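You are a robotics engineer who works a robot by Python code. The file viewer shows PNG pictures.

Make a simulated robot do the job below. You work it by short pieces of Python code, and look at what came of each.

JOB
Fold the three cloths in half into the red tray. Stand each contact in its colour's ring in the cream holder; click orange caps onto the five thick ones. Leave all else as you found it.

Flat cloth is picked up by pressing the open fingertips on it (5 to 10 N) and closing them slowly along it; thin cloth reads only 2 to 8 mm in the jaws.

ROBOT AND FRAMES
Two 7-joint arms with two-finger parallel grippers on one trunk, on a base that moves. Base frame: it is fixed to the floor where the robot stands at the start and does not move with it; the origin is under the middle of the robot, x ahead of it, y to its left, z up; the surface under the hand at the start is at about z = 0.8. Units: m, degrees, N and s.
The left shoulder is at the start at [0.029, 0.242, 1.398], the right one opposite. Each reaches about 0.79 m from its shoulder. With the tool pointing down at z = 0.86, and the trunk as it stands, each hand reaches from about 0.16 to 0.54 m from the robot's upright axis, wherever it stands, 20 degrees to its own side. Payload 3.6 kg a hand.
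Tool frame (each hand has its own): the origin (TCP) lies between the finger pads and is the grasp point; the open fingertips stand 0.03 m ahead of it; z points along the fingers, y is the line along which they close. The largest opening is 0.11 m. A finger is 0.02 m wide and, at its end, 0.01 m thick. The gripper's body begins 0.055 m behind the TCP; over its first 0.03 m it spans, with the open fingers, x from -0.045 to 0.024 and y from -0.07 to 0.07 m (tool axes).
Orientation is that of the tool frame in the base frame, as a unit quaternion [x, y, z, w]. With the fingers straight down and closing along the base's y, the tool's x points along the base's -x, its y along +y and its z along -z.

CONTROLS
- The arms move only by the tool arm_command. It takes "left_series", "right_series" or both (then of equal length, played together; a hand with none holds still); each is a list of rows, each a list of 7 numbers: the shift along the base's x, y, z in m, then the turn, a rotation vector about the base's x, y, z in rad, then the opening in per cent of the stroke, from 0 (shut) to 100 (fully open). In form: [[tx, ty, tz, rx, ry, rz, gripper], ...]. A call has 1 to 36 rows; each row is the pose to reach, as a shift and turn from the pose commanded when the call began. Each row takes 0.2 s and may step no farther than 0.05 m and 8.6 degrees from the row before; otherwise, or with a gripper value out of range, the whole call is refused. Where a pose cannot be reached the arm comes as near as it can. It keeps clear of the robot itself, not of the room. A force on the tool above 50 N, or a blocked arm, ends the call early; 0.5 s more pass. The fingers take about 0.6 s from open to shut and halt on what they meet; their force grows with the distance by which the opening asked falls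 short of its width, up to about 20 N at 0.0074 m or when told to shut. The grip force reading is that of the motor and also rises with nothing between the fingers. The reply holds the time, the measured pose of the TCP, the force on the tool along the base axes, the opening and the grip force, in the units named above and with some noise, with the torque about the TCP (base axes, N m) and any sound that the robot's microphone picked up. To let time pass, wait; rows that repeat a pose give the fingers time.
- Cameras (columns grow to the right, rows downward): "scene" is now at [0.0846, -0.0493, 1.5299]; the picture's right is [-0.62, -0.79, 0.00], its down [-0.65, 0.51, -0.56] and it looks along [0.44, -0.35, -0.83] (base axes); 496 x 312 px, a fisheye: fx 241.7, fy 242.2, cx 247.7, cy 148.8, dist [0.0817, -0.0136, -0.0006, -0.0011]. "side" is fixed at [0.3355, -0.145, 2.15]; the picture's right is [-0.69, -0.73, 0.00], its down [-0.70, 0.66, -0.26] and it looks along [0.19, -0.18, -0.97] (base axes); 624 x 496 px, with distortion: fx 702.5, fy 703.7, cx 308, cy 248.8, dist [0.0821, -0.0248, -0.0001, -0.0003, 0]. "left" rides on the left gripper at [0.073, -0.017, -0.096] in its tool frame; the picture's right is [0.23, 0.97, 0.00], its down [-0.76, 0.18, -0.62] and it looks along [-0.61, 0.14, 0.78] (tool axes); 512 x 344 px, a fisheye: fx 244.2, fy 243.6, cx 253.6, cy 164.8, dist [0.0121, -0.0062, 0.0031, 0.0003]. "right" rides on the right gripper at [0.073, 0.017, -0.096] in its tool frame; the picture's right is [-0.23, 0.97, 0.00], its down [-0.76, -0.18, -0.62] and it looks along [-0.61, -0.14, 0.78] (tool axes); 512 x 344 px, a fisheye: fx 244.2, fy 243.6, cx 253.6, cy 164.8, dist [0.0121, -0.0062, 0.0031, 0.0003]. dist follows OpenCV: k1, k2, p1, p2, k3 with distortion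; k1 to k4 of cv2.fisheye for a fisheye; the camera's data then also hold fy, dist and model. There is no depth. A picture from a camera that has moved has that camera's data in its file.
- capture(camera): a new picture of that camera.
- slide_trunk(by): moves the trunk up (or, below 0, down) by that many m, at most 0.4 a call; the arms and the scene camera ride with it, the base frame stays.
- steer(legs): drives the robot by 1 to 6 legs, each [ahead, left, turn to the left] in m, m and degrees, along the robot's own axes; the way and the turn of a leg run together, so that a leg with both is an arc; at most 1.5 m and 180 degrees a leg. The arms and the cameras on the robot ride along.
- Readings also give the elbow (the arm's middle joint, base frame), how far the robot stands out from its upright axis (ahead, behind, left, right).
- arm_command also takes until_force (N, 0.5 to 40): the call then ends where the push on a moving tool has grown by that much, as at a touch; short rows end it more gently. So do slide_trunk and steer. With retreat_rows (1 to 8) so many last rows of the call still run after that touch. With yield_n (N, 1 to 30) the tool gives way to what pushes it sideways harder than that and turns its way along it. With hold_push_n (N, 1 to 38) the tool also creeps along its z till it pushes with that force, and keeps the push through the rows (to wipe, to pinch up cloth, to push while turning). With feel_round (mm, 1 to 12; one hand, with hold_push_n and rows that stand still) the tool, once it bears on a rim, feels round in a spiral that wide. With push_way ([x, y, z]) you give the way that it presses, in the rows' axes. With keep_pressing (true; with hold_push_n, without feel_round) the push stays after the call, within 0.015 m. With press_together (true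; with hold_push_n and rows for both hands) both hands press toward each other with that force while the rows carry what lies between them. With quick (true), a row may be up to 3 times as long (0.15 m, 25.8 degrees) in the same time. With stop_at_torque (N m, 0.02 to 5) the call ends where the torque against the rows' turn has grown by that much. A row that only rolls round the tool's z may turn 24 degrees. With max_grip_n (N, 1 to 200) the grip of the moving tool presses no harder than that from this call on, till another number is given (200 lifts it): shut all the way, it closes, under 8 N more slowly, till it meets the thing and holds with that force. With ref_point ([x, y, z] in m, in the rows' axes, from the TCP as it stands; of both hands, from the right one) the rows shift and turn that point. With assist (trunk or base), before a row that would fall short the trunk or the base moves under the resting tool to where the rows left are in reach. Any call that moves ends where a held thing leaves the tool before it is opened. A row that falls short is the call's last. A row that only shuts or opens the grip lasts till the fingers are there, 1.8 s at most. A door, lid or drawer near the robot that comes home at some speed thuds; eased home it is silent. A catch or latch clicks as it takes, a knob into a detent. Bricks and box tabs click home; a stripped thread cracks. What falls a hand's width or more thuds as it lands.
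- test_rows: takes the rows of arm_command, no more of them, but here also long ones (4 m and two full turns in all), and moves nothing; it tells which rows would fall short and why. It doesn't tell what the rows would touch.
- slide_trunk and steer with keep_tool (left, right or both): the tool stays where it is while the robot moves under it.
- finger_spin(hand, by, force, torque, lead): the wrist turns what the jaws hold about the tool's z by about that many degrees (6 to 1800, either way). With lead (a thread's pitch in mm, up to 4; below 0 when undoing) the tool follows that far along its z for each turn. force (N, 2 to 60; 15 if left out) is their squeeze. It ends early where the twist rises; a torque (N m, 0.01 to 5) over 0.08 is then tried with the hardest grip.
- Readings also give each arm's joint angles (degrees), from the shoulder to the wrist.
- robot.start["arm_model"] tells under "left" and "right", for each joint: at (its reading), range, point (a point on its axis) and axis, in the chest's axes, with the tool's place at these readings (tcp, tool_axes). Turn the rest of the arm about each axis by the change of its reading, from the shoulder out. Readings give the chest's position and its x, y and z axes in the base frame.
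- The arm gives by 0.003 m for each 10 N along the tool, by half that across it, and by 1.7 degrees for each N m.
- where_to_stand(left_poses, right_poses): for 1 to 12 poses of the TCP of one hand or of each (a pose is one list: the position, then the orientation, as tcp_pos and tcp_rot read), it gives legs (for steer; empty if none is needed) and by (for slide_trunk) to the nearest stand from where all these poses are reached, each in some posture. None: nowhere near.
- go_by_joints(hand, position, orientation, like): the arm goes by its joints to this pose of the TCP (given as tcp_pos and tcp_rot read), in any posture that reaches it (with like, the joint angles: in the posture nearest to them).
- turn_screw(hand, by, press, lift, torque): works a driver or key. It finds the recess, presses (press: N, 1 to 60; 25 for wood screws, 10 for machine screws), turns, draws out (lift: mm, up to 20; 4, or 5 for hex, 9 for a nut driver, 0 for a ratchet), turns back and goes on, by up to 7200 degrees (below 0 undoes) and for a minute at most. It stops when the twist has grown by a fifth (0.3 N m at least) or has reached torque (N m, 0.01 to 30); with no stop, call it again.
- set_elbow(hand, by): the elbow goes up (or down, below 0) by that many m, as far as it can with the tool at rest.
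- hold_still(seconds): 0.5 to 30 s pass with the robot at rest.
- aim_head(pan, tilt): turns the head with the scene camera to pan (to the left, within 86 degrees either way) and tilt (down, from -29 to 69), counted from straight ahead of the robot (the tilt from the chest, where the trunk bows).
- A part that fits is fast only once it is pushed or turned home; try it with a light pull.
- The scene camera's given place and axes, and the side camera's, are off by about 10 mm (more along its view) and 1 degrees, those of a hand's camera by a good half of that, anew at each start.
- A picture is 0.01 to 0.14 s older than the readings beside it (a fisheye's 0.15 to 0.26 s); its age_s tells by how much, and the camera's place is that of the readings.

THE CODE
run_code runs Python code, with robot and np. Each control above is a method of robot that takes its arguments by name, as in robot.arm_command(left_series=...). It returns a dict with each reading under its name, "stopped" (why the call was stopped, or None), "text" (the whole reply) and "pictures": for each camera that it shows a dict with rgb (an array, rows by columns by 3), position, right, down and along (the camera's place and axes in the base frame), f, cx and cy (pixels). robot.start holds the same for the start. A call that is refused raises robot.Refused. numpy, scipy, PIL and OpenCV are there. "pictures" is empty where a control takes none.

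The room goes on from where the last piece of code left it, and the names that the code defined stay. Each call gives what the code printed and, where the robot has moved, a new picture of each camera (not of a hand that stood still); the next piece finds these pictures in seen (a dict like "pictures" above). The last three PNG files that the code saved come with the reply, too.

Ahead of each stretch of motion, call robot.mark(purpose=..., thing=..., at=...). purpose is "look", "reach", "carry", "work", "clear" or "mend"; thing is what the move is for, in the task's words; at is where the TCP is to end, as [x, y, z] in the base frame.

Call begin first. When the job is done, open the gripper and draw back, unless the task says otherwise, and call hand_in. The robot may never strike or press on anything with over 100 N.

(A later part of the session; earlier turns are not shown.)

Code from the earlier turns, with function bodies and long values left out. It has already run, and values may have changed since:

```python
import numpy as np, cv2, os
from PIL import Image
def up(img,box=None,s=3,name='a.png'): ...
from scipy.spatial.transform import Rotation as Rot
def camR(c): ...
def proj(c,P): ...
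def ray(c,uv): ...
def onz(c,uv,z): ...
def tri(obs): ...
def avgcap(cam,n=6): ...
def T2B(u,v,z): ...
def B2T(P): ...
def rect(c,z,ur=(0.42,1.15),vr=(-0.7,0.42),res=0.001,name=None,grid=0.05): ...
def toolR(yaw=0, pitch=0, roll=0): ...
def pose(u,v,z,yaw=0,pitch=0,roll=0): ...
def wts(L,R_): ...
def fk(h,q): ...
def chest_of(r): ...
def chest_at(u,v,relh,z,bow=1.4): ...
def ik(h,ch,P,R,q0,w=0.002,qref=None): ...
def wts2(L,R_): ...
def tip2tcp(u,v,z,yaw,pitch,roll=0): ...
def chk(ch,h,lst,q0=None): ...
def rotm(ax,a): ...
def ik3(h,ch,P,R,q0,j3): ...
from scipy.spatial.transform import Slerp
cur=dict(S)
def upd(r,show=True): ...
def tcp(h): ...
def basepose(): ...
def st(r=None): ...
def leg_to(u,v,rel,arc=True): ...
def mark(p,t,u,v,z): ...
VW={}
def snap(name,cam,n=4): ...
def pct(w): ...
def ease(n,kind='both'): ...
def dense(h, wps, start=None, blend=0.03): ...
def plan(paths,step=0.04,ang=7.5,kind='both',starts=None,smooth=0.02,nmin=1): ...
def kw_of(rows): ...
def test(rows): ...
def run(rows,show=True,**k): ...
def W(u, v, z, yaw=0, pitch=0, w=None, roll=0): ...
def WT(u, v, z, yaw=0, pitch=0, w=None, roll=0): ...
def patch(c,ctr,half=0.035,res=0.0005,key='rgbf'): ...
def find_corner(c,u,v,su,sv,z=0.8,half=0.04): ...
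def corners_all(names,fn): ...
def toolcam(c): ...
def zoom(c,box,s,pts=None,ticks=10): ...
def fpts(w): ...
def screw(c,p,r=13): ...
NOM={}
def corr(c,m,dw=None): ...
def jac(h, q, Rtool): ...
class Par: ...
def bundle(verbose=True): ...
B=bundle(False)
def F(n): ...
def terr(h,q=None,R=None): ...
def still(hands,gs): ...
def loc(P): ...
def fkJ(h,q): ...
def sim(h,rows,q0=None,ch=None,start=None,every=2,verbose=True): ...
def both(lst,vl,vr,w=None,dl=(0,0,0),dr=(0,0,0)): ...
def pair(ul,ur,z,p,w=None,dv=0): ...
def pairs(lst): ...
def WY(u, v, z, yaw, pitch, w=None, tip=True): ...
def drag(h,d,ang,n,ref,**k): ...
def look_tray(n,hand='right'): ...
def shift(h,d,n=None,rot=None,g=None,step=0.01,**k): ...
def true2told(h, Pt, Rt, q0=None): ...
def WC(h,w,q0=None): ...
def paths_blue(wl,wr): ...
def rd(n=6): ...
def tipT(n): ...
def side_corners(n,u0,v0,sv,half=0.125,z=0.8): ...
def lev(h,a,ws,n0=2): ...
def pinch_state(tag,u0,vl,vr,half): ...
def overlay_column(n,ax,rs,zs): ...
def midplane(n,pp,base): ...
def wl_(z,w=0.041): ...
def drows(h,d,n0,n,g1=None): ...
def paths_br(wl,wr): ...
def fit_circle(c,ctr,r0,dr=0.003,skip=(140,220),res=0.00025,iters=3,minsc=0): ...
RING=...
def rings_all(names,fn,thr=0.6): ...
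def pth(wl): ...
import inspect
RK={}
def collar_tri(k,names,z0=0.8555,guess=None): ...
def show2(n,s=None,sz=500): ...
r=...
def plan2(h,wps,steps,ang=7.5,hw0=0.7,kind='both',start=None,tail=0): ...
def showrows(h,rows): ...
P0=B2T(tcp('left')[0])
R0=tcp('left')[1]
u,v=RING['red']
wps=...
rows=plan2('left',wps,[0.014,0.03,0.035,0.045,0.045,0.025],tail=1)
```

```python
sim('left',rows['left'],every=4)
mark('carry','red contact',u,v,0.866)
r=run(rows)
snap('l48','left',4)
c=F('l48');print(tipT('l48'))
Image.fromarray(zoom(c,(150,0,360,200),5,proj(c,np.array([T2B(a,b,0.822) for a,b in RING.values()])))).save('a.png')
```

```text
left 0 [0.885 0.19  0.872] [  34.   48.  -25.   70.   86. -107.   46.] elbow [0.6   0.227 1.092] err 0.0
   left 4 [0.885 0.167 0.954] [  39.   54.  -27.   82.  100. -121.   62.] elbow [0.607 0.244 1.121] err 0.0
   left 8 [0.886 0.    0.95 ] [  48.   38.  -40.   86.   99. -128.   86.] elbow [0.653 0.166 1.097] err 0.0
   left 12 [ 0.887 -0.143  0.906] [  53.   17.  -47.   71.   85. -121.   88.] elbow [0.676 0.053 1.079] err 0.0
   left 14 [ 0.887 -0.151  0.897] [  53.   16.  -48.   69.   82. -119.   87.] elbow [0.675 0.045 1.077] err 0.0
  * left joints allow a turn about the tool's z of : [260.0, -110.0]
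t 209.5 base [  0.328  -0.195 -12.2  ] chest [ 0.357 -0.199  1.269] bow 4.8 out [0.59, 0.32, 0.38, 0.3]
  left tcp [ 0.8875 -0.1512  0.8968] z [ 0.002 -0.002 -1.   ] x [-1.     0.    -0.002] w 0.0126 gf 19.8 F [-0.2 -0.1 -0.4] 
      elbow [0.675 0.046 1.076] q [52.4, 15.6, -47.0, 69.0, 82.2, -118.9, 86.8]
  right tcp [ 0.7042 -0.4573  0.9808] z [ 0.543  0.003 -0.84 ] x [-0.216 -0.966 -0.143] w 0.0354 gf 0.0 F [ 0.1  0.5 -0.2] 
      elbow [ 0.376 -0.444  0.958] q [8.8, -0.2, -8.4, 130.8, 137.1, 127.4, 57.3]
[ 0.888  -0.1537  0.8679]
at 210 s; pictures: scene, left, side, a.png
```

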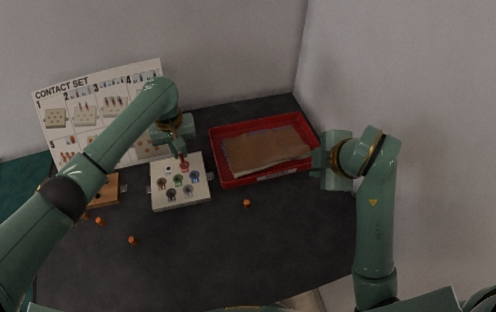

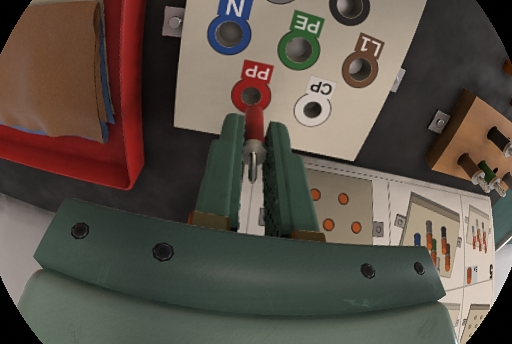

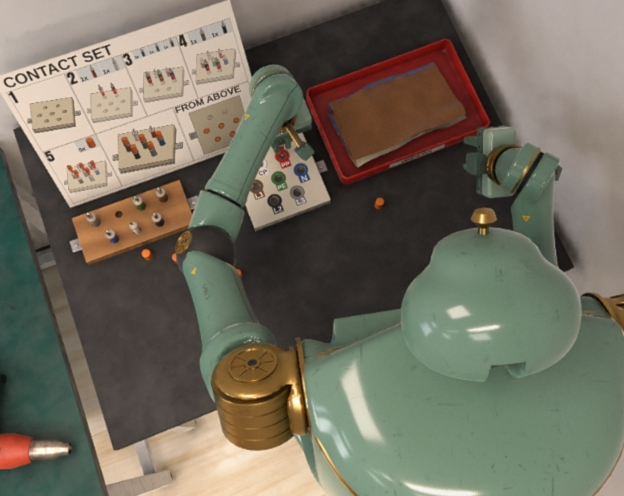

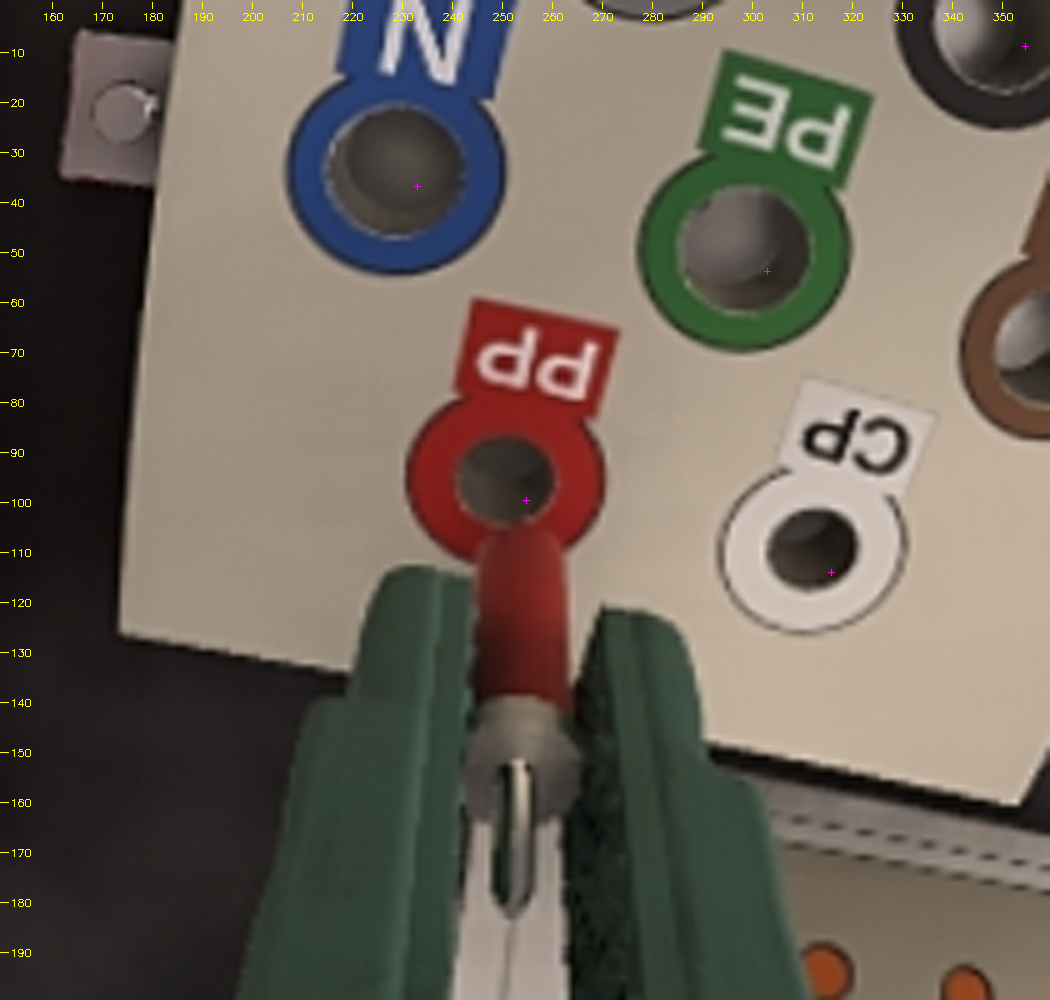

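```python
c=F('l48');ims=[];HM={}
for k,(u,v) in RING.items():
    if k in('grey',): continue
    r0=0.0071 if k in('red','white') else 0.009
    P,r,fr,vis=fit_circle(c,(u-0.003,v-0.003,0.822),r0,dr=0.002,skip=None)
    P2,r2,fr2,vis2=fit_circle(c,(u-0.003,v-0.003,0.822),0.0145,dr=0.002)
    HM[k]=B2T(np.array(P))[:2]
    print(k,B2T(np.array(P)).round(4),round(r,4),round(fr,2),'| outer',B2T(np.array(P2)).round(4),round(r2,4),round(fr2,2))
    ims.append(np.vstack([cv2.resize(vis,(220,220)),cv2.resize(vis2,(220,220))]))
Image.fromarray(np.hstack(ims)).save('a.png')
for n in ['s1','s3','s43']:
    for k,(u,v) in RING.items():
        P2,r2,fr2,vis2=fit_circle(F(n),(u,v,0.822),0.0145,dr=0.003)
        print(n,k,B2T(np.array(P2)).round(4),round(r2,4),round(fr2,2))
ct=corr(NOM['left'],B['mleft'])
def cyl_pts(x,y,z0,z1,r,tx=0,ty=0,n=40):
    a=np.linspace(0,2*np.pi,n)
    return [np.c_[x+tx*(z-z0)+r*np.cos(a),y+ty*(z-z0)+r*np.sin(a),np.full(n,z)] for z in(z0,z1)]
im=zoom(c,(225,80,285,190),9)
def draw(im,pts,box,s,col):
    p=np.round(((pts-np.array(box[:2])+.5)*s-.5)*16).astype(np.int32);cv2.polylines(im,[p],False,col,1,cv2.LINE_AA,4)
box=(225,80,285,190)
draw(im,proj(ct,cyl_pts(0,0,0.0085,0.06,0.007)[0]),box,9,(0,255,255))
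for z in(0.03,0.05,0.06): draw(im,proj(ct,cyl_pts(0,0,0.0085,z,0.006)[1]),box,9,(255,255,0))
Image.fromarray(im).save('b.png')
```

```text
white [ 0.8845 -0.1092  0.822 ] 0.007 1.0 | outer [ 0.8848 -0.109   0.822 ] 0.0136 1.0
red [ 0.8856 -0.1568  0.822 ] 0.0073 0.83 | outer [ 0.8853 -0.1566  0.822 ] 0.0146 0.91
brown [ 0.843  -0.0858  0.822 ] 0.0086 0.95 | outer [ 0.8432 -0.0855  0.822 ] 0.0146 1.0
green [ 0.8437 -0.1337  0.822 ] 0.0091 0.88 | outer [ 0.8437 -0.1331  0.822 ] 0.0146 1.0
blue [ 0.8442 -0.1805  0.822 ] 0.0087 0.87 | outer [ 0.8442 -0.1808  0.822 ] 0.0146 1.0
black [ 0.8024 -0.1094  0.822 ] 0.0093 0 | outer [ 0.8021 -0.1097  0.822 ] 0.0146 0
s1 white [ 0.8861 -0.1048  0.822 ] 0.0129 0.89
s1 red [ 0.8861 -0.153   0.822 ] 0.0145 0.7
s1 brown [ 0.8444 -0.0813  0.822 ] 0.0147 0.74
s1 green [ 0.8446 -0.1293  0.822 ] 0.0146 0.85
s1 blue [ 0.8451 -0.1771  0.822 ] 0.0143 0.85
s1 black [ 0.8027 -0.1053  0.822 ] 0.0142 0.77
s1 grey [ 0.8031 -0.1535  0.822 ] 0.0149 0.91
s3 white [ 0.8861 -0.1048  0.822 ] 0.0129 0.89
s3 red [ 0.8861 -0.153   0.822 ] 0.0145 0.68
s3 brown [ 0.8443 -0.0813  0.822 ] 0.0147 0.7
s3 green [ 0.8446 -0.1293  0.822 ] 0.0146 0.85
s3 blue [ 0.845  -0.1771  0.822 ] 0.0143 0.81
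s3 black [ 0.8027 -0.1053  0.822 ] 0.0142 0.7
s3 grey [ 0.8032 -0.1535  0.822 ] 0.0149 0.96
s43 white [ 0.8861 -0.1048  0.822 ] 0.0129 0.89
s43 red [ 0.886 -0.153  0.822] 0.0145 0.66
s43 brown [ 0.8443 -0.0813  0.822 ] 0.0147 0.72
s43 green [ 0.8446 -0.1293  0.822 ] 0.0146 0.85
s43 blue [ 0.845  -0.1771  0.822 ] 0.0143 0.83
s43 black [ 0.8028 -0.1053  0.822 ] 0.0141 0.74
s43 grey [ 0.8032 -0.1536  0.822 ] 0.0148 0.81
at 210 s; pictures: a.png, b.png
```

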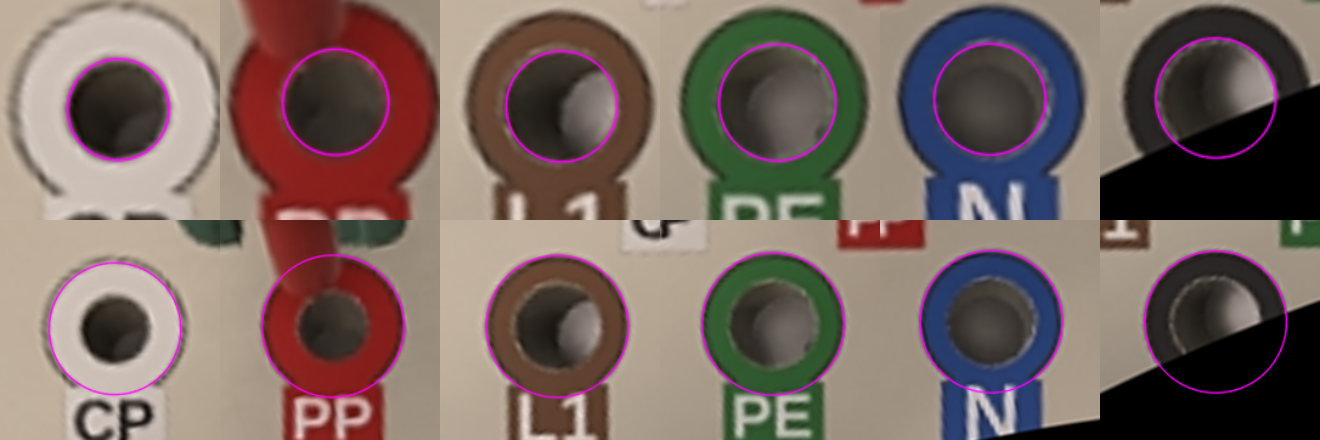

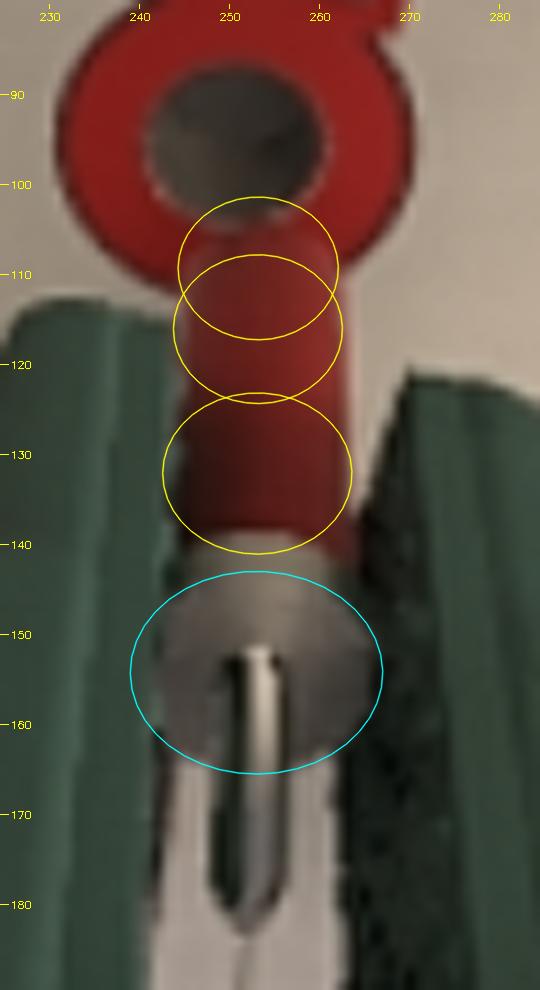

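```python
upd(robot.hold_still(seconds=0.5),False)
snap('l49','left',4)
def rings_view(n,keys,off=(-0.002,-0.003),z=0.822,verbose=True):
    c=F(n);out={}
    for k in keys:
        u,v=RING[k]
        P2,r2,fr2,vis2=fit_circle(c,(u+off[0],v+off[1],z),0.0146 if k!='white' else 0.0138,dr=0.002)
        out[k]=(B2T(np.array(P2))[:2],r2,fr2,vis2)
        if verbose: print(n,k,out[k][0].round(4),round(r2,4),round(fr2,2))
    return out
o=rings_view('l49',['white','red','brown','green','blue'])
print(tipT('l49'),B2T(tcp('left')[0]),B2T(tcp('left')[1][:,2]))
```

```text
l49 white [ 0.8858 -0.1045] 0.0144 0.81
l49 red [ 0.8869 -0.1529] 0.015 0.91
l49 brown [ 0.8439 -0.0835] 0.0119 0.55
l49 green [ 0.8444 -0.1289] 0.015 1.0
l49 blue [ 0.8449 -0.1777] 0.015 1.0
[ 0.888  -0.1533  0.868 ] [ 0.8876 -0.1507  0.8969] [ 0.0023 -0.0016 -1.    ]
at 210 s; pictures: scene, side
```

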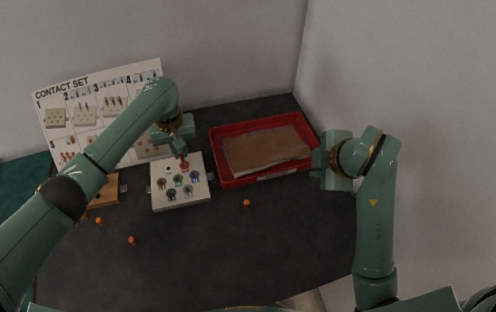

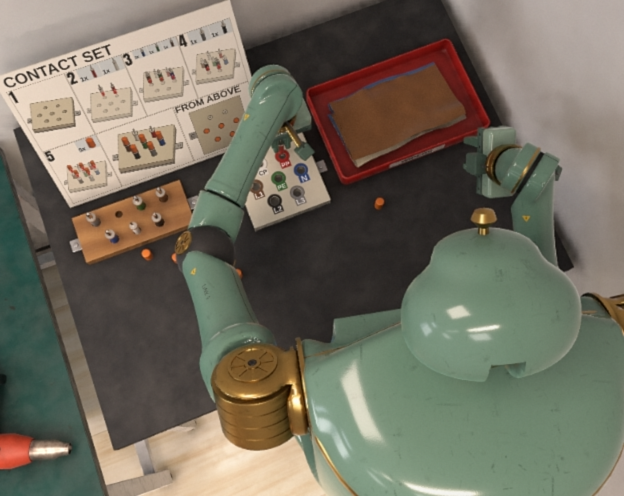

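```python
for z in (0.822,0.825):
    o=rings_view('l49',['white','red','brown','green','blue'],off=(-0.001,0),z=z)
    print(z,'brown-blue',np.linalg.norm(o['brown'][0]-o['blue'][0]).round(4),'white-red',np.linalg.norm(o['white'][0]-o['red'][0]).round(4),'row',np.linalg.norm((o['white'][0]+o['red'][0])/2-o['green'][0]).round(4))
    for k in o:
        P2,r2,fr2,_=fit_circle(F('s43'),(*RING[k],z),0.0145,dr=0.003);print('   side',k,B2T(np.array(P2)).round(4))
c=F('l49')
Image.fromarray(np.hstack([cv2.resize(o[k][3],(250,250)) for k in o])).save('a.png')
Image.fromarray(zoom(c,(225,80,285,190),9)).save('b.png')
```

```text
l49 white [ 0.8865 -0.104 ] 0.0139 1.0
l49 red [ 0.8869 -0.1529] 0.015 0.85
l49 brown [ 0.8439 -0.0799] 0.015 1.0
l49 green [ 0.8444 -0.1288] 0.015 1.0
l49 blue [ 0.8449 -0.1776] 0.015 1.0
0.822 brown-blue 0.0978 white-red 0.0489 row 0.0423
   side white [ 0.8861 -0.1048  0.822 ]
   side red [ 0.886 -0.153  0.822]
   side brown [ 0.8443 -0.0813  0.822 ]
   side green [ 0.8446 -0.1293  0.822 ]
   side blue [ 0.845  -0.1771  0.822 ]
l49 white [ 0.8852 -0.1051] 0.0136 1.0
l49 red [ 0.8857 -0.1531] 0.0147 0.83
l49 brown [ 0.8434 -0.0815] 0.0148 1.0
l49 green [ 0.8439 -0.1295] 0.0148 1.0
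l49 blue [ 0.8444 -0.1775] 0.0148 1.0
0.825 brown-blue 0.096 white-red 0.048 row 0.0415
   side white [ 0.8848 -0.1046  0.825 ]
   side red [ 0.8849 -0.1527  0.825 ]
   side brown [ 0.8432 -0.0811  0.825 ]
   side green [ 0.8435 -0.129   0.825 ]
   side blue [ 0.844  -0.1767  0.825 ]
at 210 s; pictures: a.png, b.png
```

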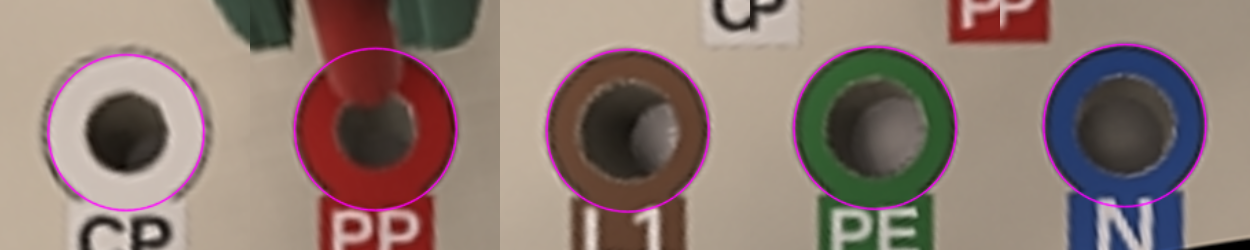

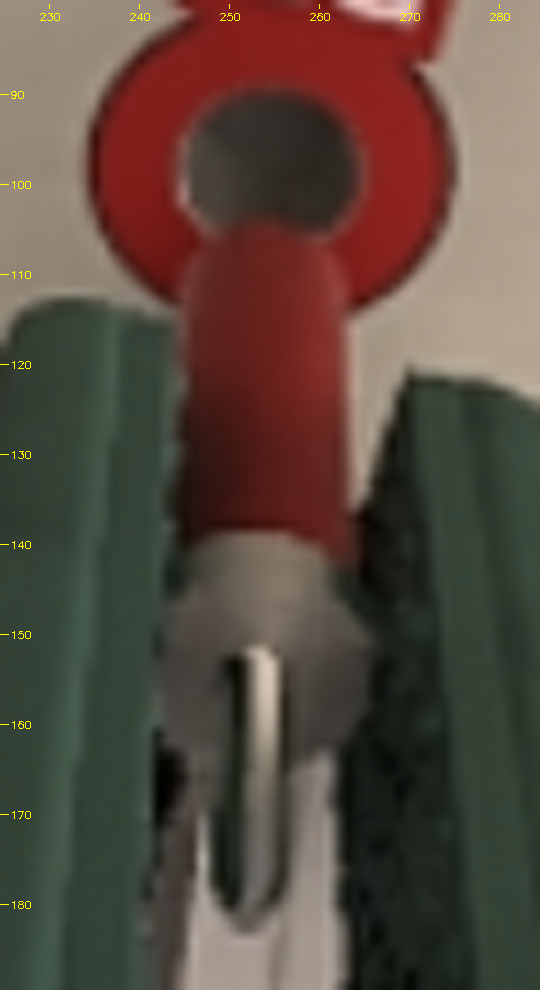

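```python
ZH=0.825
RING.update({k:tuple(o[k][0]) for k in o})
g=np.array(RING['green']);RING['black']=tuple(2*g-np.array(RING['red']));RING['grey']=tuple(2*g-np.array(RING['white']))
print(RING)
def toolpt(n,p):
    c=VW[n];h=c['cam'];F(n);e=c['J']@B['j'+h];P,R=c['tcp'];return B2T(P+e[:3]+(Rot.from_rotvec(e[3:]).as_matrix()@R)@np.array(p,float))
b=toolpt('l49',(0,0.0003,0.058));print('bottom',b)
d=np.array(RING['red'])-b[:2];print(d)
def down_rows(d,first,total,g,step=0.005):
    rows=[list(T2B(d[0]*0.6,d[1]*0.6,-first*0.5))+[0,0,0,g],list(T2B(d[0],d[1],-first))+[0,0,0,g]]
    for z in np.arange(first+step,total+1e-6,step): rows.append(list(T2B(d[0],d[1],-z))+[0,0,0,g])
    return np.array(rows)
mark('carry','red contact',*RING['red'],0.864)
r=run({'left':down_rows(d,0.008,0.040,0,0.004)},until_force=5)
snap('l50','left',3)
Image.fromarray(zoom(F('l50'),(190,60,330,190),7)).save('a.png')
```

```text
{'white': (np.float64(0.8852170079283607), np.float64(-0.10513275391209136)), 'red': (np.float64(0.885671858602598), np.float64(-0.1531387990447982)), 'brown': (np.float64(0.8434473253782825), np.float64(-0.08152656418483513)), 'green': (np.float64(0.8439369486364415), np.float64(-0.12954572578496215)), 'blue': (np.float64(0.8443677331814652), np.float64(-0.1774815458208643)), 'black': (np.float64(0.8022020386702851), np.float64(-0.10595265252512609)), 'grey': (np.float64(0.8026568893445224), np.float64(-0.15395869765783293))}
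bottom [ 0.8882 -0.1532  0.84  ]
[-0.0025  0.0001]
STOPPED: stopped in row 10 (left hand): the force on the tool changed by as much as was asked; the commanded pose now lies on the row's line, as far along as the tool got
  * left joints allow a turn about the tool's z of : [250.0, -90.0]
  * stopped in row 10 (left hand) : the force on the tool changed by as much as was asked; the commanded pose now lies on the row's line, as far along as the tool got
t 212.6 base [  0.328  -0.195 -12.2  ] chest [ 0.357 -0.199  1.269] bow 4.8 out [0.59, 0.32, 0.38, 0.3]
  left tcp [ 0.8854 -0.1502  0.8651] z [ 0.004 -0.001 -1.   ] x [-1.     0.    -0.004] w 0.0126 gf 20.7 F [ 0.3 -0.5  1.2] 
      elbow [0.667 0.042 1.067] q [50.5, 14.7, -47.7, 65.3, 77.0, -112.1, 81.7]
  right tcp [ 0.704  -0.4573  0.9808] z [ 0.543  0.003 -0.84 ] x [-0.216 -0.966 -0.143] w 0.0354 gf 0.1 F [0.3 0.4 0. ] 
      elbow [ 0.376 -0.444  0.958] q [8.8, -0.2, -8.4, 130.8, 137.1, 127.4, 57.3]
at 213 s; pictures: scene, left, side, a.png
```

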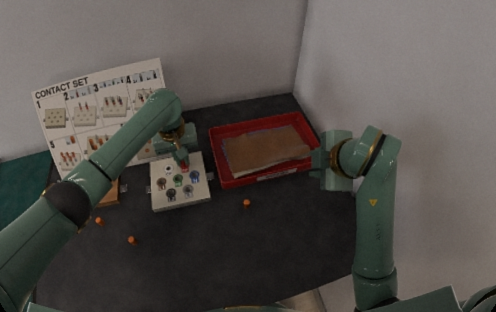

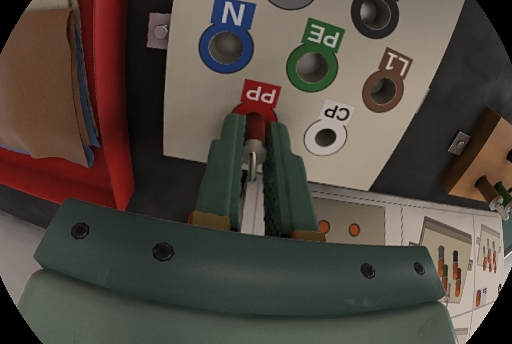

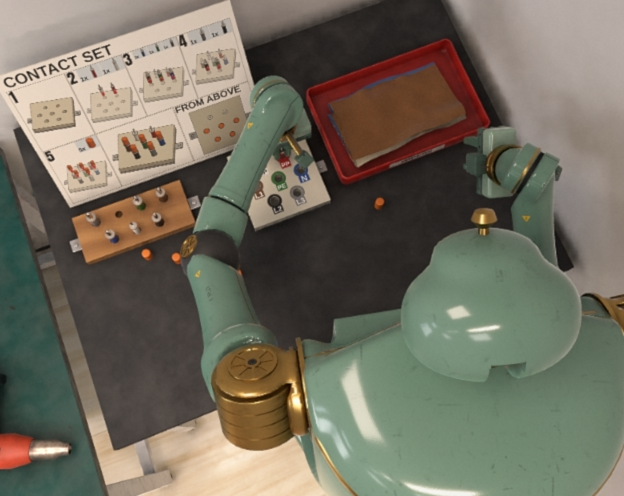

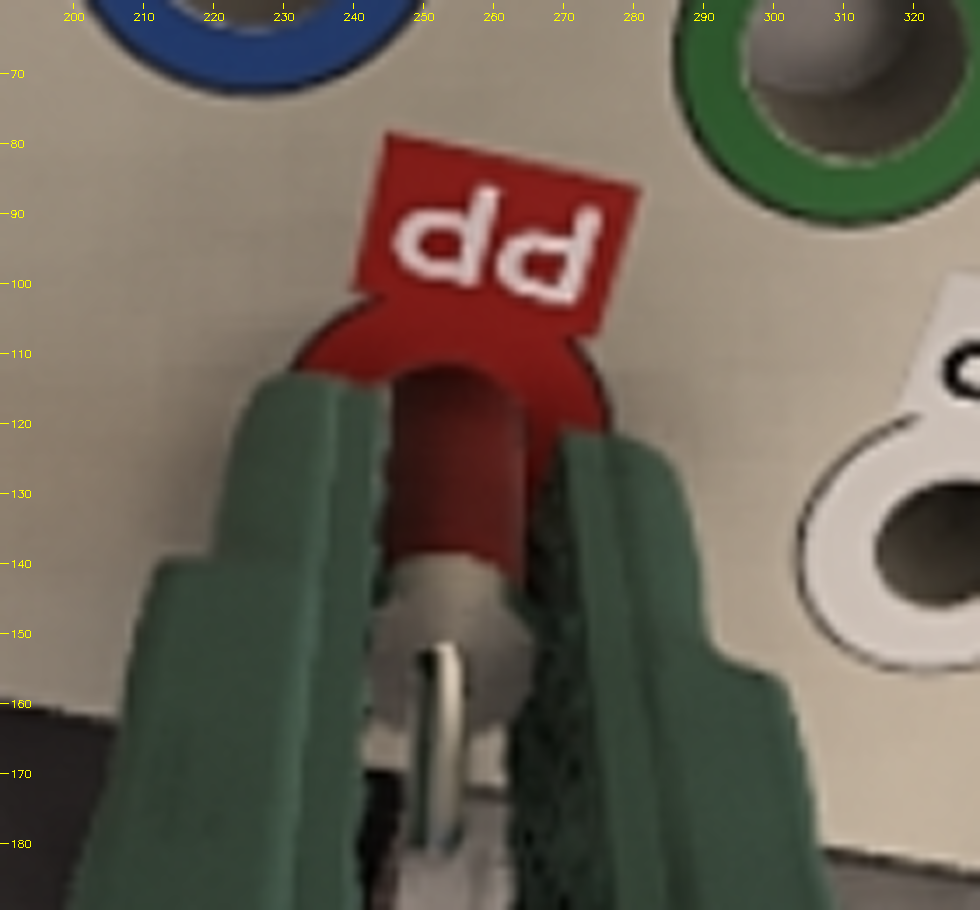

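```python
ZC=0.854
c=F('l47')
for k,(u,v) in list(RK.items()):
    if k=='red': continue
    P,r_,fr,vis=fit_circle(c,(u,v,ZC),0.0072 if k=='white' else 0.0088,dr=0.002,skip=None)
    RK[k]=B2T(np.array(P))[:2];print(k,RK[k].round(4),round(r_,4),round(fr,2))
def release(h,w,thing):
    P=B2T(tcp(h)[0]);mark('clear',thing,P[0],P[1],0.92)
    return run(still([h],[pct(w)]),show=False)
def goto_contact(k,w,zt=0.928):
    h='left';P0=B2T(tcp(h)[0]);R0=tcp(h)[1];u,v=RK[k]
    d=np.array([u-P0[0],v-P0[1]]);d/=np.linalg.norm(d)
    end=WC(h,W(u,v,0.864,w=w));e=B2T(end[0])
    wps=[(T2B(P0[0],P0[1],0.912),R0,None),W(P0[0]+0.02*d[0],P0[1]+0.02*d[1],zt,w=w),
         (T2B(e[0]-0.02*d[0],e[1]-0.02*d[1],zt),end[1],pct(w)),(T2B(e[0],e[1],0.914),end[1],pct(w)),end]
    rows=plan2(h,wps,[0.025,0.035,0.047,0.025,0.018],hw0=0.5)
    return rows,e
release('left',0.0266,'red contact');print(cur['left_width'],cur['left_ft_force'])
rows,e=goto_contact('white',0.0266)
showrows('left',rows)
if test(rows):
    mark('reach','white contact',*e)
    r=run(rows)
    print('err',(B2T(tcp('left')[0])-e).round(4))
    snap('l51','left',3)
    Image.fromarray(zoom(F('l51'),(150,20,360,200),5)).save('a.png')
```

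```text
blue [0.8419 0.2122] 0.0088 0.85
white [0.842  0.1661] 0.0072 0.8
black [0.843 0.12 ] 0.0088 0.88
grey [0.8868 0.2357] 0.0088 0.85
green [0.8878 0.1435] 0.0089 0.88
brown [0.8883 0.0975] 0.0088 0.8
0.0267 [-0.1, 0.0, -0.3]
   [ 0.8847 -0.1496  0.8795] [0. 0. 0.] 24.2
   [ 0.8845 -0.1487  0.905 ] [0. 0. 0.] 24.2
   [ 0.8815 -0.1265  0.9251] [0.1 0.2 0. ] 24.2
   [ 0.8753 -0.0814  0.928 ] [ 0.1  0.3 -0. ] 24.2
   [ 0.8687 -0.0338  0.928 ] [ 0.2  0.3 -0.1] 24.2
   [0.8621 0.0139 0.928 ] [ 0.2  0.4 -0.1] 24.2
   [0.8555 0.0615 0.928 ] [ 0.3  0.4 -0.1] 24.2
   [0.8489 0.1092 0.928 ] [ 0.3  0.4 -0.1] 24.2
   [0.8432 0.1502 0.9244] [ 0.4  0.5 -0.1] 24.2
   [0.841  0.1669 0.9096] [ 0.4  0.5 -0.1] 24.2
   [0.8408 0.1678 0.8913] [ 0.4  0.5 -0.1] 24.2
   [0.8408 0.1678 0.8729] [ 0.4  0.5 -0.1] 24.2
   [0.8408 0.1678 0.8637] [ 0.4  0.5 -0.1] 24.2
test 13 rows: every row is in reach
  * left joints allow a turn about the tool's z of : [220.0, -110.0]
t 216.1 base [  0.328  -0.195 -12.2  ] chest [ 0.357 -0.198  1.27 ] bow 4.8 out [0.49, 0.32, 0.55, 0.3]
  left tcp [0.8414 0.1674 0.8642] z [-0.005  0.005 -1.   ] x [-1.     0.     0.005] w 0.0267 gf 0.1 F [-0.3  0.2 -0.1] 
      elbow [0.566 0.248 1.088] q [24.1, 52.0, -23.5, 83.8, 87.8, -105.5, 54.6]
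  right tcp [ 0.7042 -0.4571  0.9809] z [ 0.543  0.003 -0.84 ] x [-0.216 -0.966 -0.143] w 0.0354 gf 0.0 F [ 0.2  0.5 -0.3] 
      elbow [ 0.376 -0.444  0.959] q [8.7, -0.3, -8.4, 130.7, 137.3, 127.1, 57.3]
err [ 0.0006 -0.0004  0.0005]
at 216 s; pictures: scene, left, side, a.png
```

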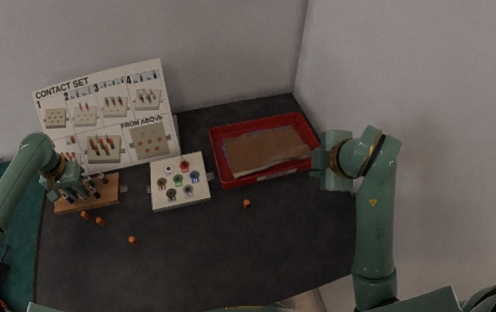

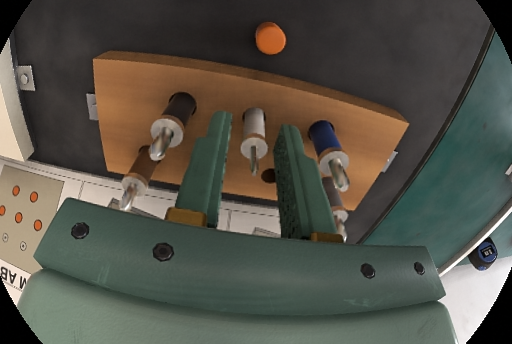

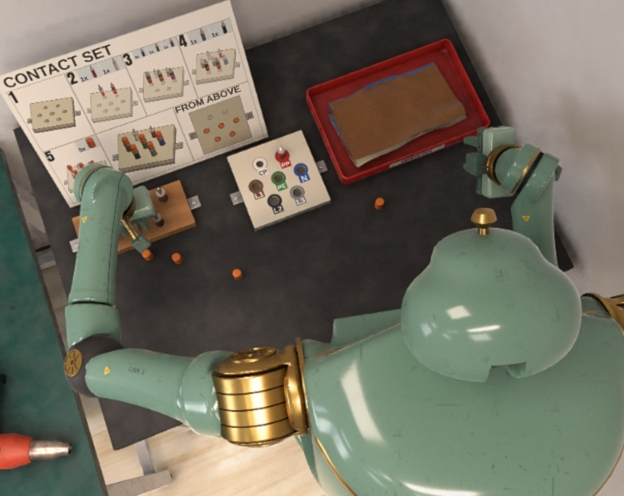

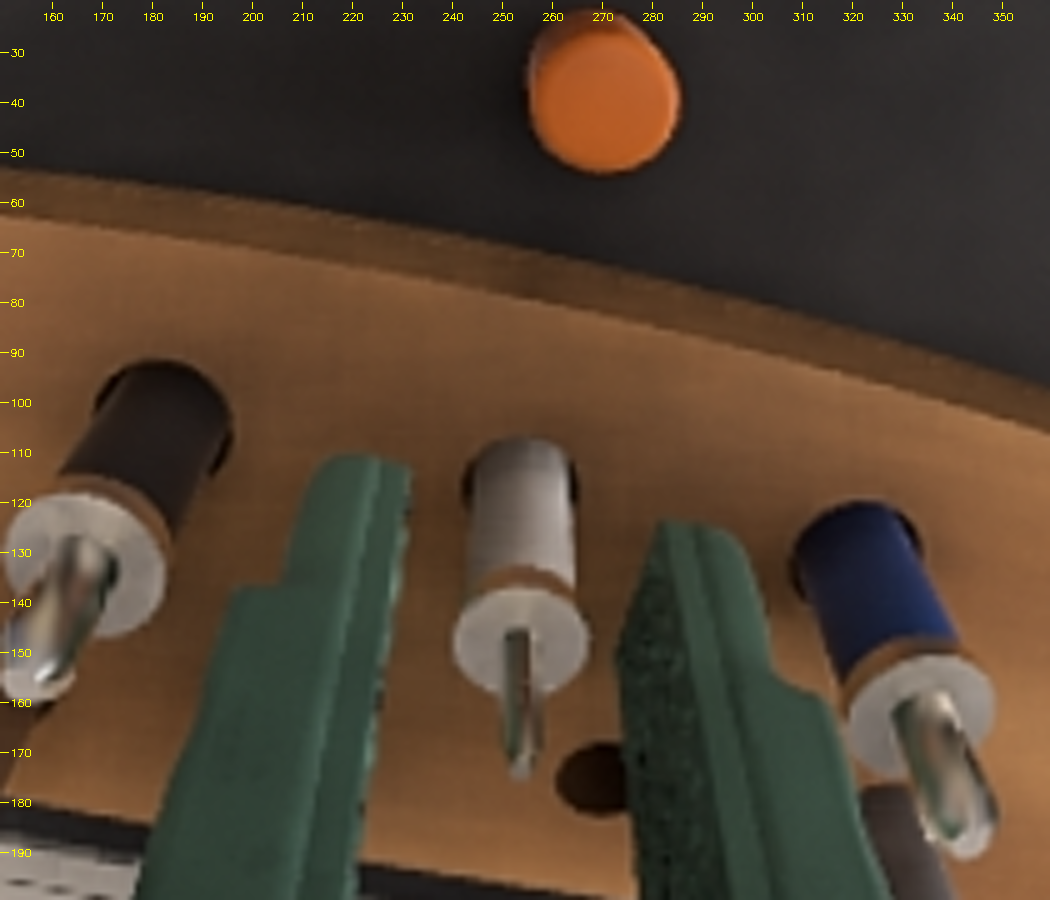

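```python
LEFT=['white','blue','green','brown','grey','black']
def told2tool(n,Pt):
    c=VW[n];h=c['cam'];F(n);e=c['J']@B['j'+h];P,R=c['tcp'];return (Rot.from_rotvec(e[3:]).as_matrix()@R).T@(T2B(*Pt)-P-e[:3])
def grip_contact(k,name):
    r=run(still(['left'],[0,0]),show=False)
    print('w',cur['left_width'],'gf',cur['left_finger_force'],'F',B2T(cur['left_ft_force']).round(1),r.get('stopped'))
    LEFT.remove(k);snap(name,'left',4);c=F(name);sh=[]
    for j in LEFT+[k]:
        u,v=RK[j]
        P,r_,fr,vis=fit_circle(c,(u,v,ZC),0.0072 if j in('white','red') else 0.0088,dr=0.002,skip=None)
        d=B2T(np.array(P))[:2]-RK[j];print('  ',j,(d*1000).round(1),round(r_,4),round(fr,2))
        if j!=k and fr>0.75: sh.append(d)
    sh=np.mean(sh,0) if sh else np.zeros(2)
    top=told2tool(name,(*(RK[k]+sh),ZC));bot=told2tool(name,(*(RK[k]+sh),0.808));print('shift',sh.round(4),'top in tool',top.round(4),'bottom',bot.round(4))
    im=zoom(c,(215,80,295,200),8);box=(215,80,295,200)
    rc=0.0072 if k in('white','red') else 0.0088
    draw(im,proj(ct,cyl_pts(top[0],0,top[2],0.06,rc)[0]),box,8,(0,255,255))
    Image.fromarray(im).save('a.png')
    return bot
bot=grip_contact('white','l52')
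c=F('l52')
P,r_,fr,vis=fit_circle(c,(0.7907,0.1639,0.8245),0.0085,dr=0.002,skip=None);print('cap1',B2T(np.array(P)).round(4),r_,fr)
Image.fromarray(cv2.resize(vis,(400,400))).save('b.png')
```

```text
w 0.0126 gf 20.3 F [ 0.2 -0.1  0.2] None
   blue [-0.1  0.2] 0.0088 0.92
   green [-0.4  0.1] 0.0087 0.58
   brown [-0.4  0.2] 0.0088 0.73
   grey [-0.6 -0.1] 0.0087 0.77
   black [-0.2  0.2] 0.0088 0.87
   white [-0.2  0.1] 0.0067 0.68
shift [-0.0003  0.0001] top in tool [0.0003 0.0004 0.0103] bottom [0.0002 0.0004 0.0563]
cap1 [0.7917 0.1636 0.8245] 0.007825077206458723 0.9166666666666666
at 217 s; pictures: scene, left, side, a.png, b.png
```

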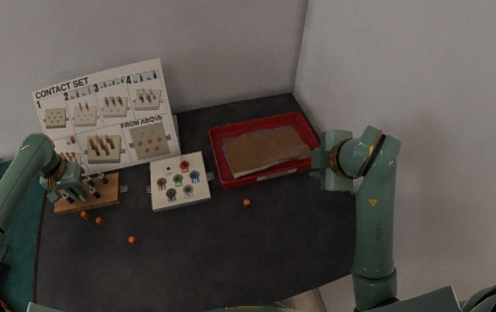

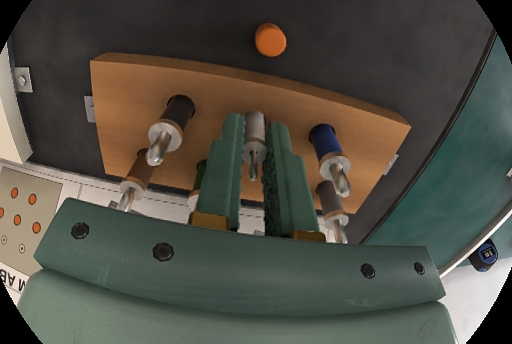

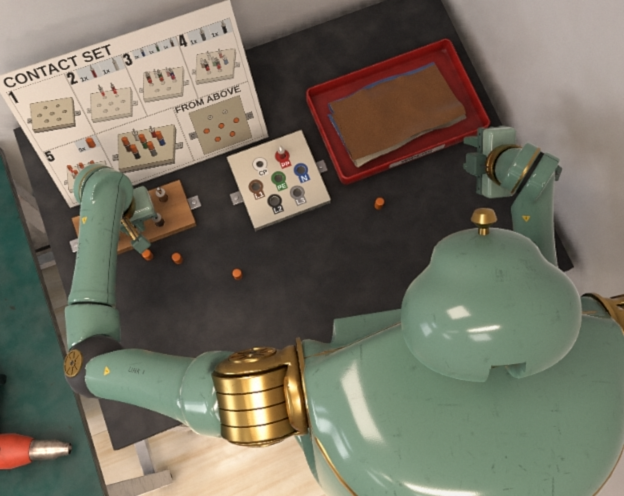

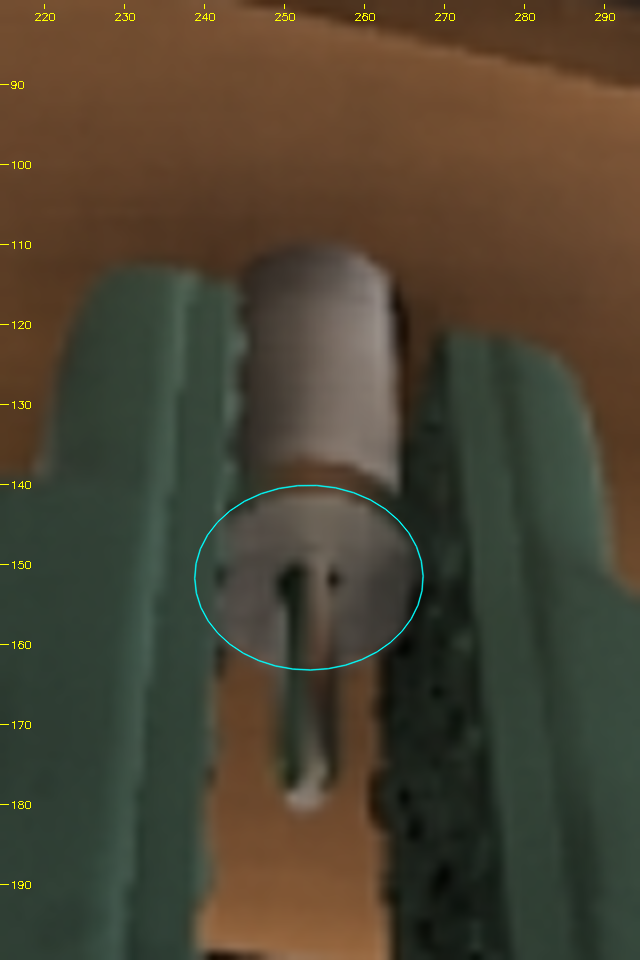

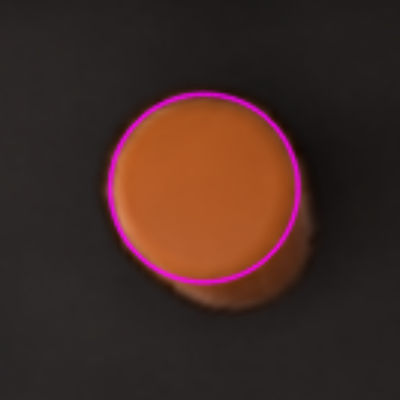

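```python
PLACED={'red':0.878}
def obstacles(excl=()):
    o=[(RK[j][0],RK[j][1],0.877,j) for j in LEFT if j not in excl]+[(RING[j][0],RING[j][1],z,j) for j,z in PLACED.items() if j not in excl]
    return o
def clearance(h,rows,hang,wid,excl=(),rad=0.009):
    # least gap of the hanging thing (tool z to hang) and of the fingers to the standing contacts; yaw about 0
    P0=tcp(h)[0];pts=np.array([B2T(P0)]+[B2T(P0+r[:3]) for r in rows[h]]);best=(9,None)
    for a,b in zip(pts[:-1],pts[1:]):
        for f in np.linspace(0,1,8):
            p=a+(b-a)*f
            for u,v,zt,j in obstacles(excl):
                g1=np.hypot(max(np.hypot(p[0]-u,p[1]-v)-rad-0.009,0),max(p[2]-hang-zt,0)) if hang else 9
                g2=np.hypot(max(np.hypot(max(abs(p[0]-u)-0.01,0),max(abs(p[1]-v)-wid/2-0.016,0))-0.009,0),max(p[2]-0.03-zt,0))
                if min(g1,g2)<best[0]: best=(round(min(g1,g2),4),j,p.round(3))
    return best
def carry_rows(k,bot,zc=0.952,zhov=0.893,late=False):
    h='left';P0=B2T(tcp(h)[0]);R0=tcp(h)[1];u,v=RING[k]
    end=WC(h,W(u+bot[0],v,zhov,w=0));e=B2T(end[0])
    d=e[:2]-P0[:2];L=np.linalg.norm(d);d/=L
    mid=lambda s,z:(T2B(*(P0[:2]+d*s),z),end[1],0)
    wps=[(T2B(P0[0],P0[1],0.885),R0,0),(T2B(P0[0],P0[1],0.932),R0,0),(T2B(*(P0[:2]+d*0.022),zc),R0,0)]
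    if late: wps+=[mid(L-0.022,zc),mid(L,0.928),end];stp=[0.014,0.03,0.035,0.047,0.035,0.024]
    else: wps+=[mid(max(0.03,L-0.13),zc),mid(L-0.022,0.925),mid(L,0.906),end];stp=[0.014,0.03,0.035,0.047,0.047,0.03,0.02]
    return plan2(h,wps,stp,hw0=0.5),e
def truept(h,p):
    P,R=tcp(h);e=jac(h,cur[h+'_joint angles'],R)@B['j'+h];return B2T(P+e[:3]+(Rot.from_rotvec(e[3:]).as_matrix()@R)@np.array(p,float))
def insert(k,bot,name):
    b=truept('left',(bot[0],0.0003,bot[2]));d=np.array(RING[k])-b[:2];print('bottom',b.round(4),'corr',d.round(4))
    r=run({'left':down_rows(d,0.006,b[2]-0.808+0.006,0,0.005)},until_force=5,show=False)
    b=truept('left',(bot[0],0.0003,bot[2]));print(r['stopped']);print('bottom now',b.round(4),'F',B2T(cur['left_ft_force']).round(1),'w',cur['left_width'],[ (k_,v_) for k_,v_ in r.items() if 'sound' in k_])
    snap(name,'left',3);Image.fromarray(zoom(F(name),(160,40,360,200),5)).save('a.png')
    return b
rows,e=carry_rows('white',bot)
showrows('left',rows);cl=clearance('left',rows,0.057,0.014);print(cl)
if test(rows) and cl[0]>0.006:
    mark('carry','white contact',e[0],e[1],0.865)
    r=run(rows,show=False);print(r['stopped'],(B2T(tcp('left')[0])-e).round(4),cur['left_width'])
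    if not r['stopped']: b=insert('white',bot,'l53')
```

```text
[0.8407 0.1677 0.872 ] [0. 0. 0.] 0.0
   [0.8407 0.1677 0.8877] [0. 0. 0.] 0.0
   [0.8407 0.1677 0.9142] [0. 0. 0.] 0.0
   [0.8423 0.1581 0.9403] [0. 0. 0.] 0.0
   [0.8478 0.1246 0.9519] [ 0. -0. -0.] 0.0
   [0.855  0.0806 0.952 ] [ 0.  -0.1 -0. ] 0.0
   [0.8621 0.0366 0.9515] [ 0.1 -0.1 -0.1] 0.0
   [ 0.8692 -0.0066  0.9439] [ 0.1 -0.2 -0.1] 0.0
   [ 0.8762 -0.0494  0.933 ] [ 0.1 -0.2 -0.1] 0.0
   [ 0.8821 -0.0856  0.9198] [ 0.1 -0.2 -0.1] 0.0
   [ 0.8848 -0.1018  0.9014] [ 0.1 -0.2 -0.1] 0.0
   [ 0.8849 -0.1028  0.8919] [ 0.1 -0.2 -0.1] 0.0
(np.float64(0.0126), 'blue', array([0.841, 0.168, 0.907]))
test 12 rows: every row is in reach
None [ 0.0003 -0.0006  0.0005] 0.0126
bottom [ 0.8853 -0.1051  0.8371] corr [-0.0001 -0.    ]
stopped in row 7 (left hand): the force on the tool changed by as much as was asked; the commanded pose now lies on the row's line, as far along as the tool got
bottom now [ 0.8854 -0.1056  0.8105] F [-0.5 -0.   1.9] w 0.0126 []
at 222 s; pictures: scene, left, side, a.png
```

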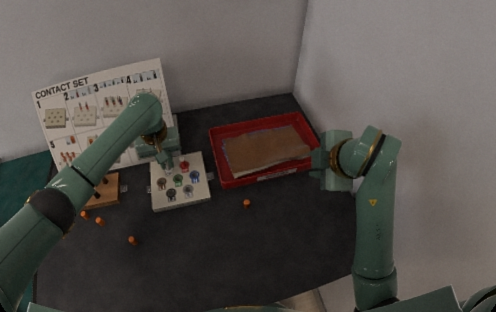

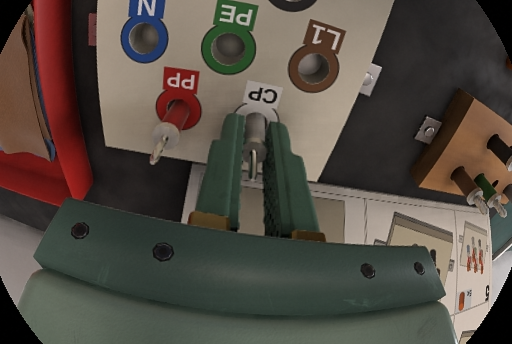

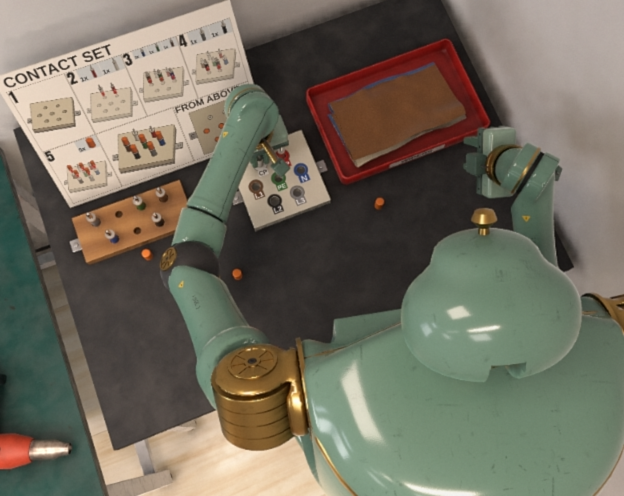

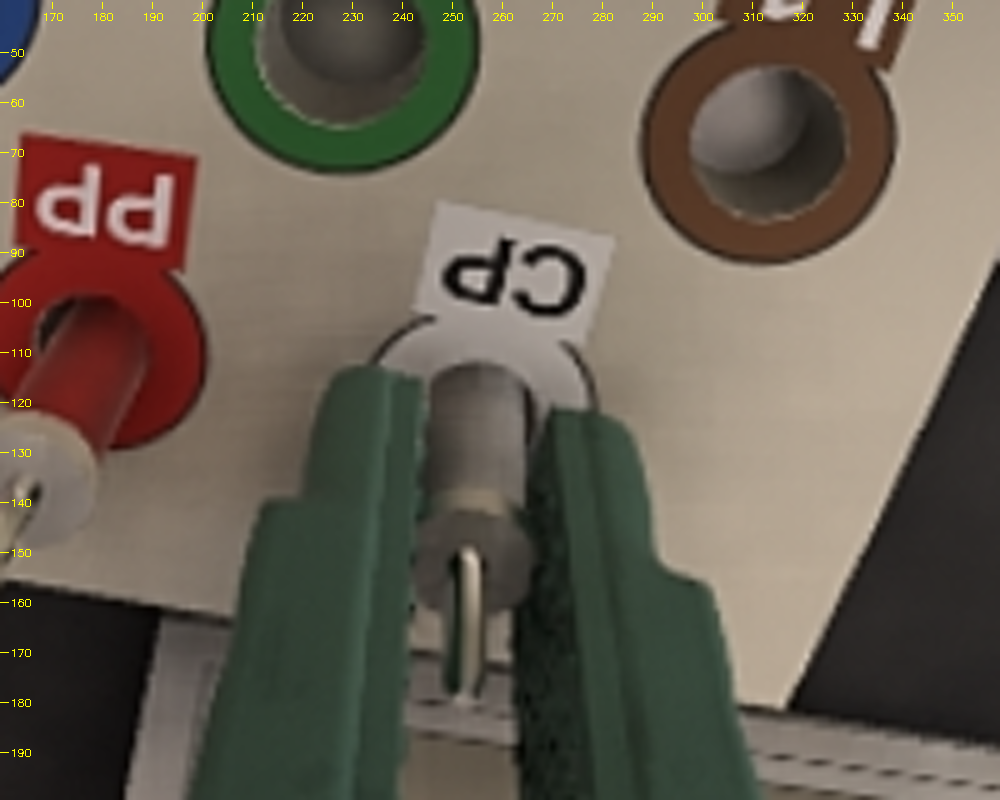

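```python
def next_pick(prev,k,name,wrel):
    release('left',wrel,prev+' contact');PLACED[prev]=0.878
    rows,e=goto_contact(k,0.029)
    cl=clearance('left',rows,0,0.029,excl=(k,prev));print(cl)
    if not(test(rows) and cl[0]>0.003): showrows('left',rows);return None
    mark('reach',k+' contact',*e)
    r=run(rows,show=False);err=B2T(tcp('left')[0])-e;Fv=B2T(cur['left_ft_force'])
    print(r['stopped'],'err',err.round(4),'F',Fv.round(1),'elbow',B2T(cur['left_elbow']).round(3),cur['left_joint angles'])
    if r['stopped'] or abs(err).max()>0.002 or abs(Fv).max()>2: return None
    return grip_contact(k,name)
bot=next_pick('white','blue','l54',0.0266)
```

```text
(np.float64(0.0101), 'red', array([ 0.885, -0.104,  0.881]))
test 13 rows: every row is in reach
None err [ 0.0002  0.0003 -0.0008] F [-0.2 -0.1 -0.6] elbow [0.561 0.263 1.103] [23.2, 56.1, -23.0, 78.9, 89.7, -100.8, 46.2]
w 0.0163 gf 19.9 F [ 0.   0.  -0.5] None
   green [-0.1  0.2] 0.0087 0.75
   brown [-0.2  0.3] 0.0087 0.77
   grey [ 0.1 -0.7] 0.0081 0.67
   black [0.2 0.1] 0.0088 0.9
   blue [0.4 0.4] 0.0087 0.68
shift [0.     0.0002] top in tool [0.0002 0.     0.0099] bottom [0.0003 0.0001 0.0559]
at 226 s; pictures: scene, left, side, a.png
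```

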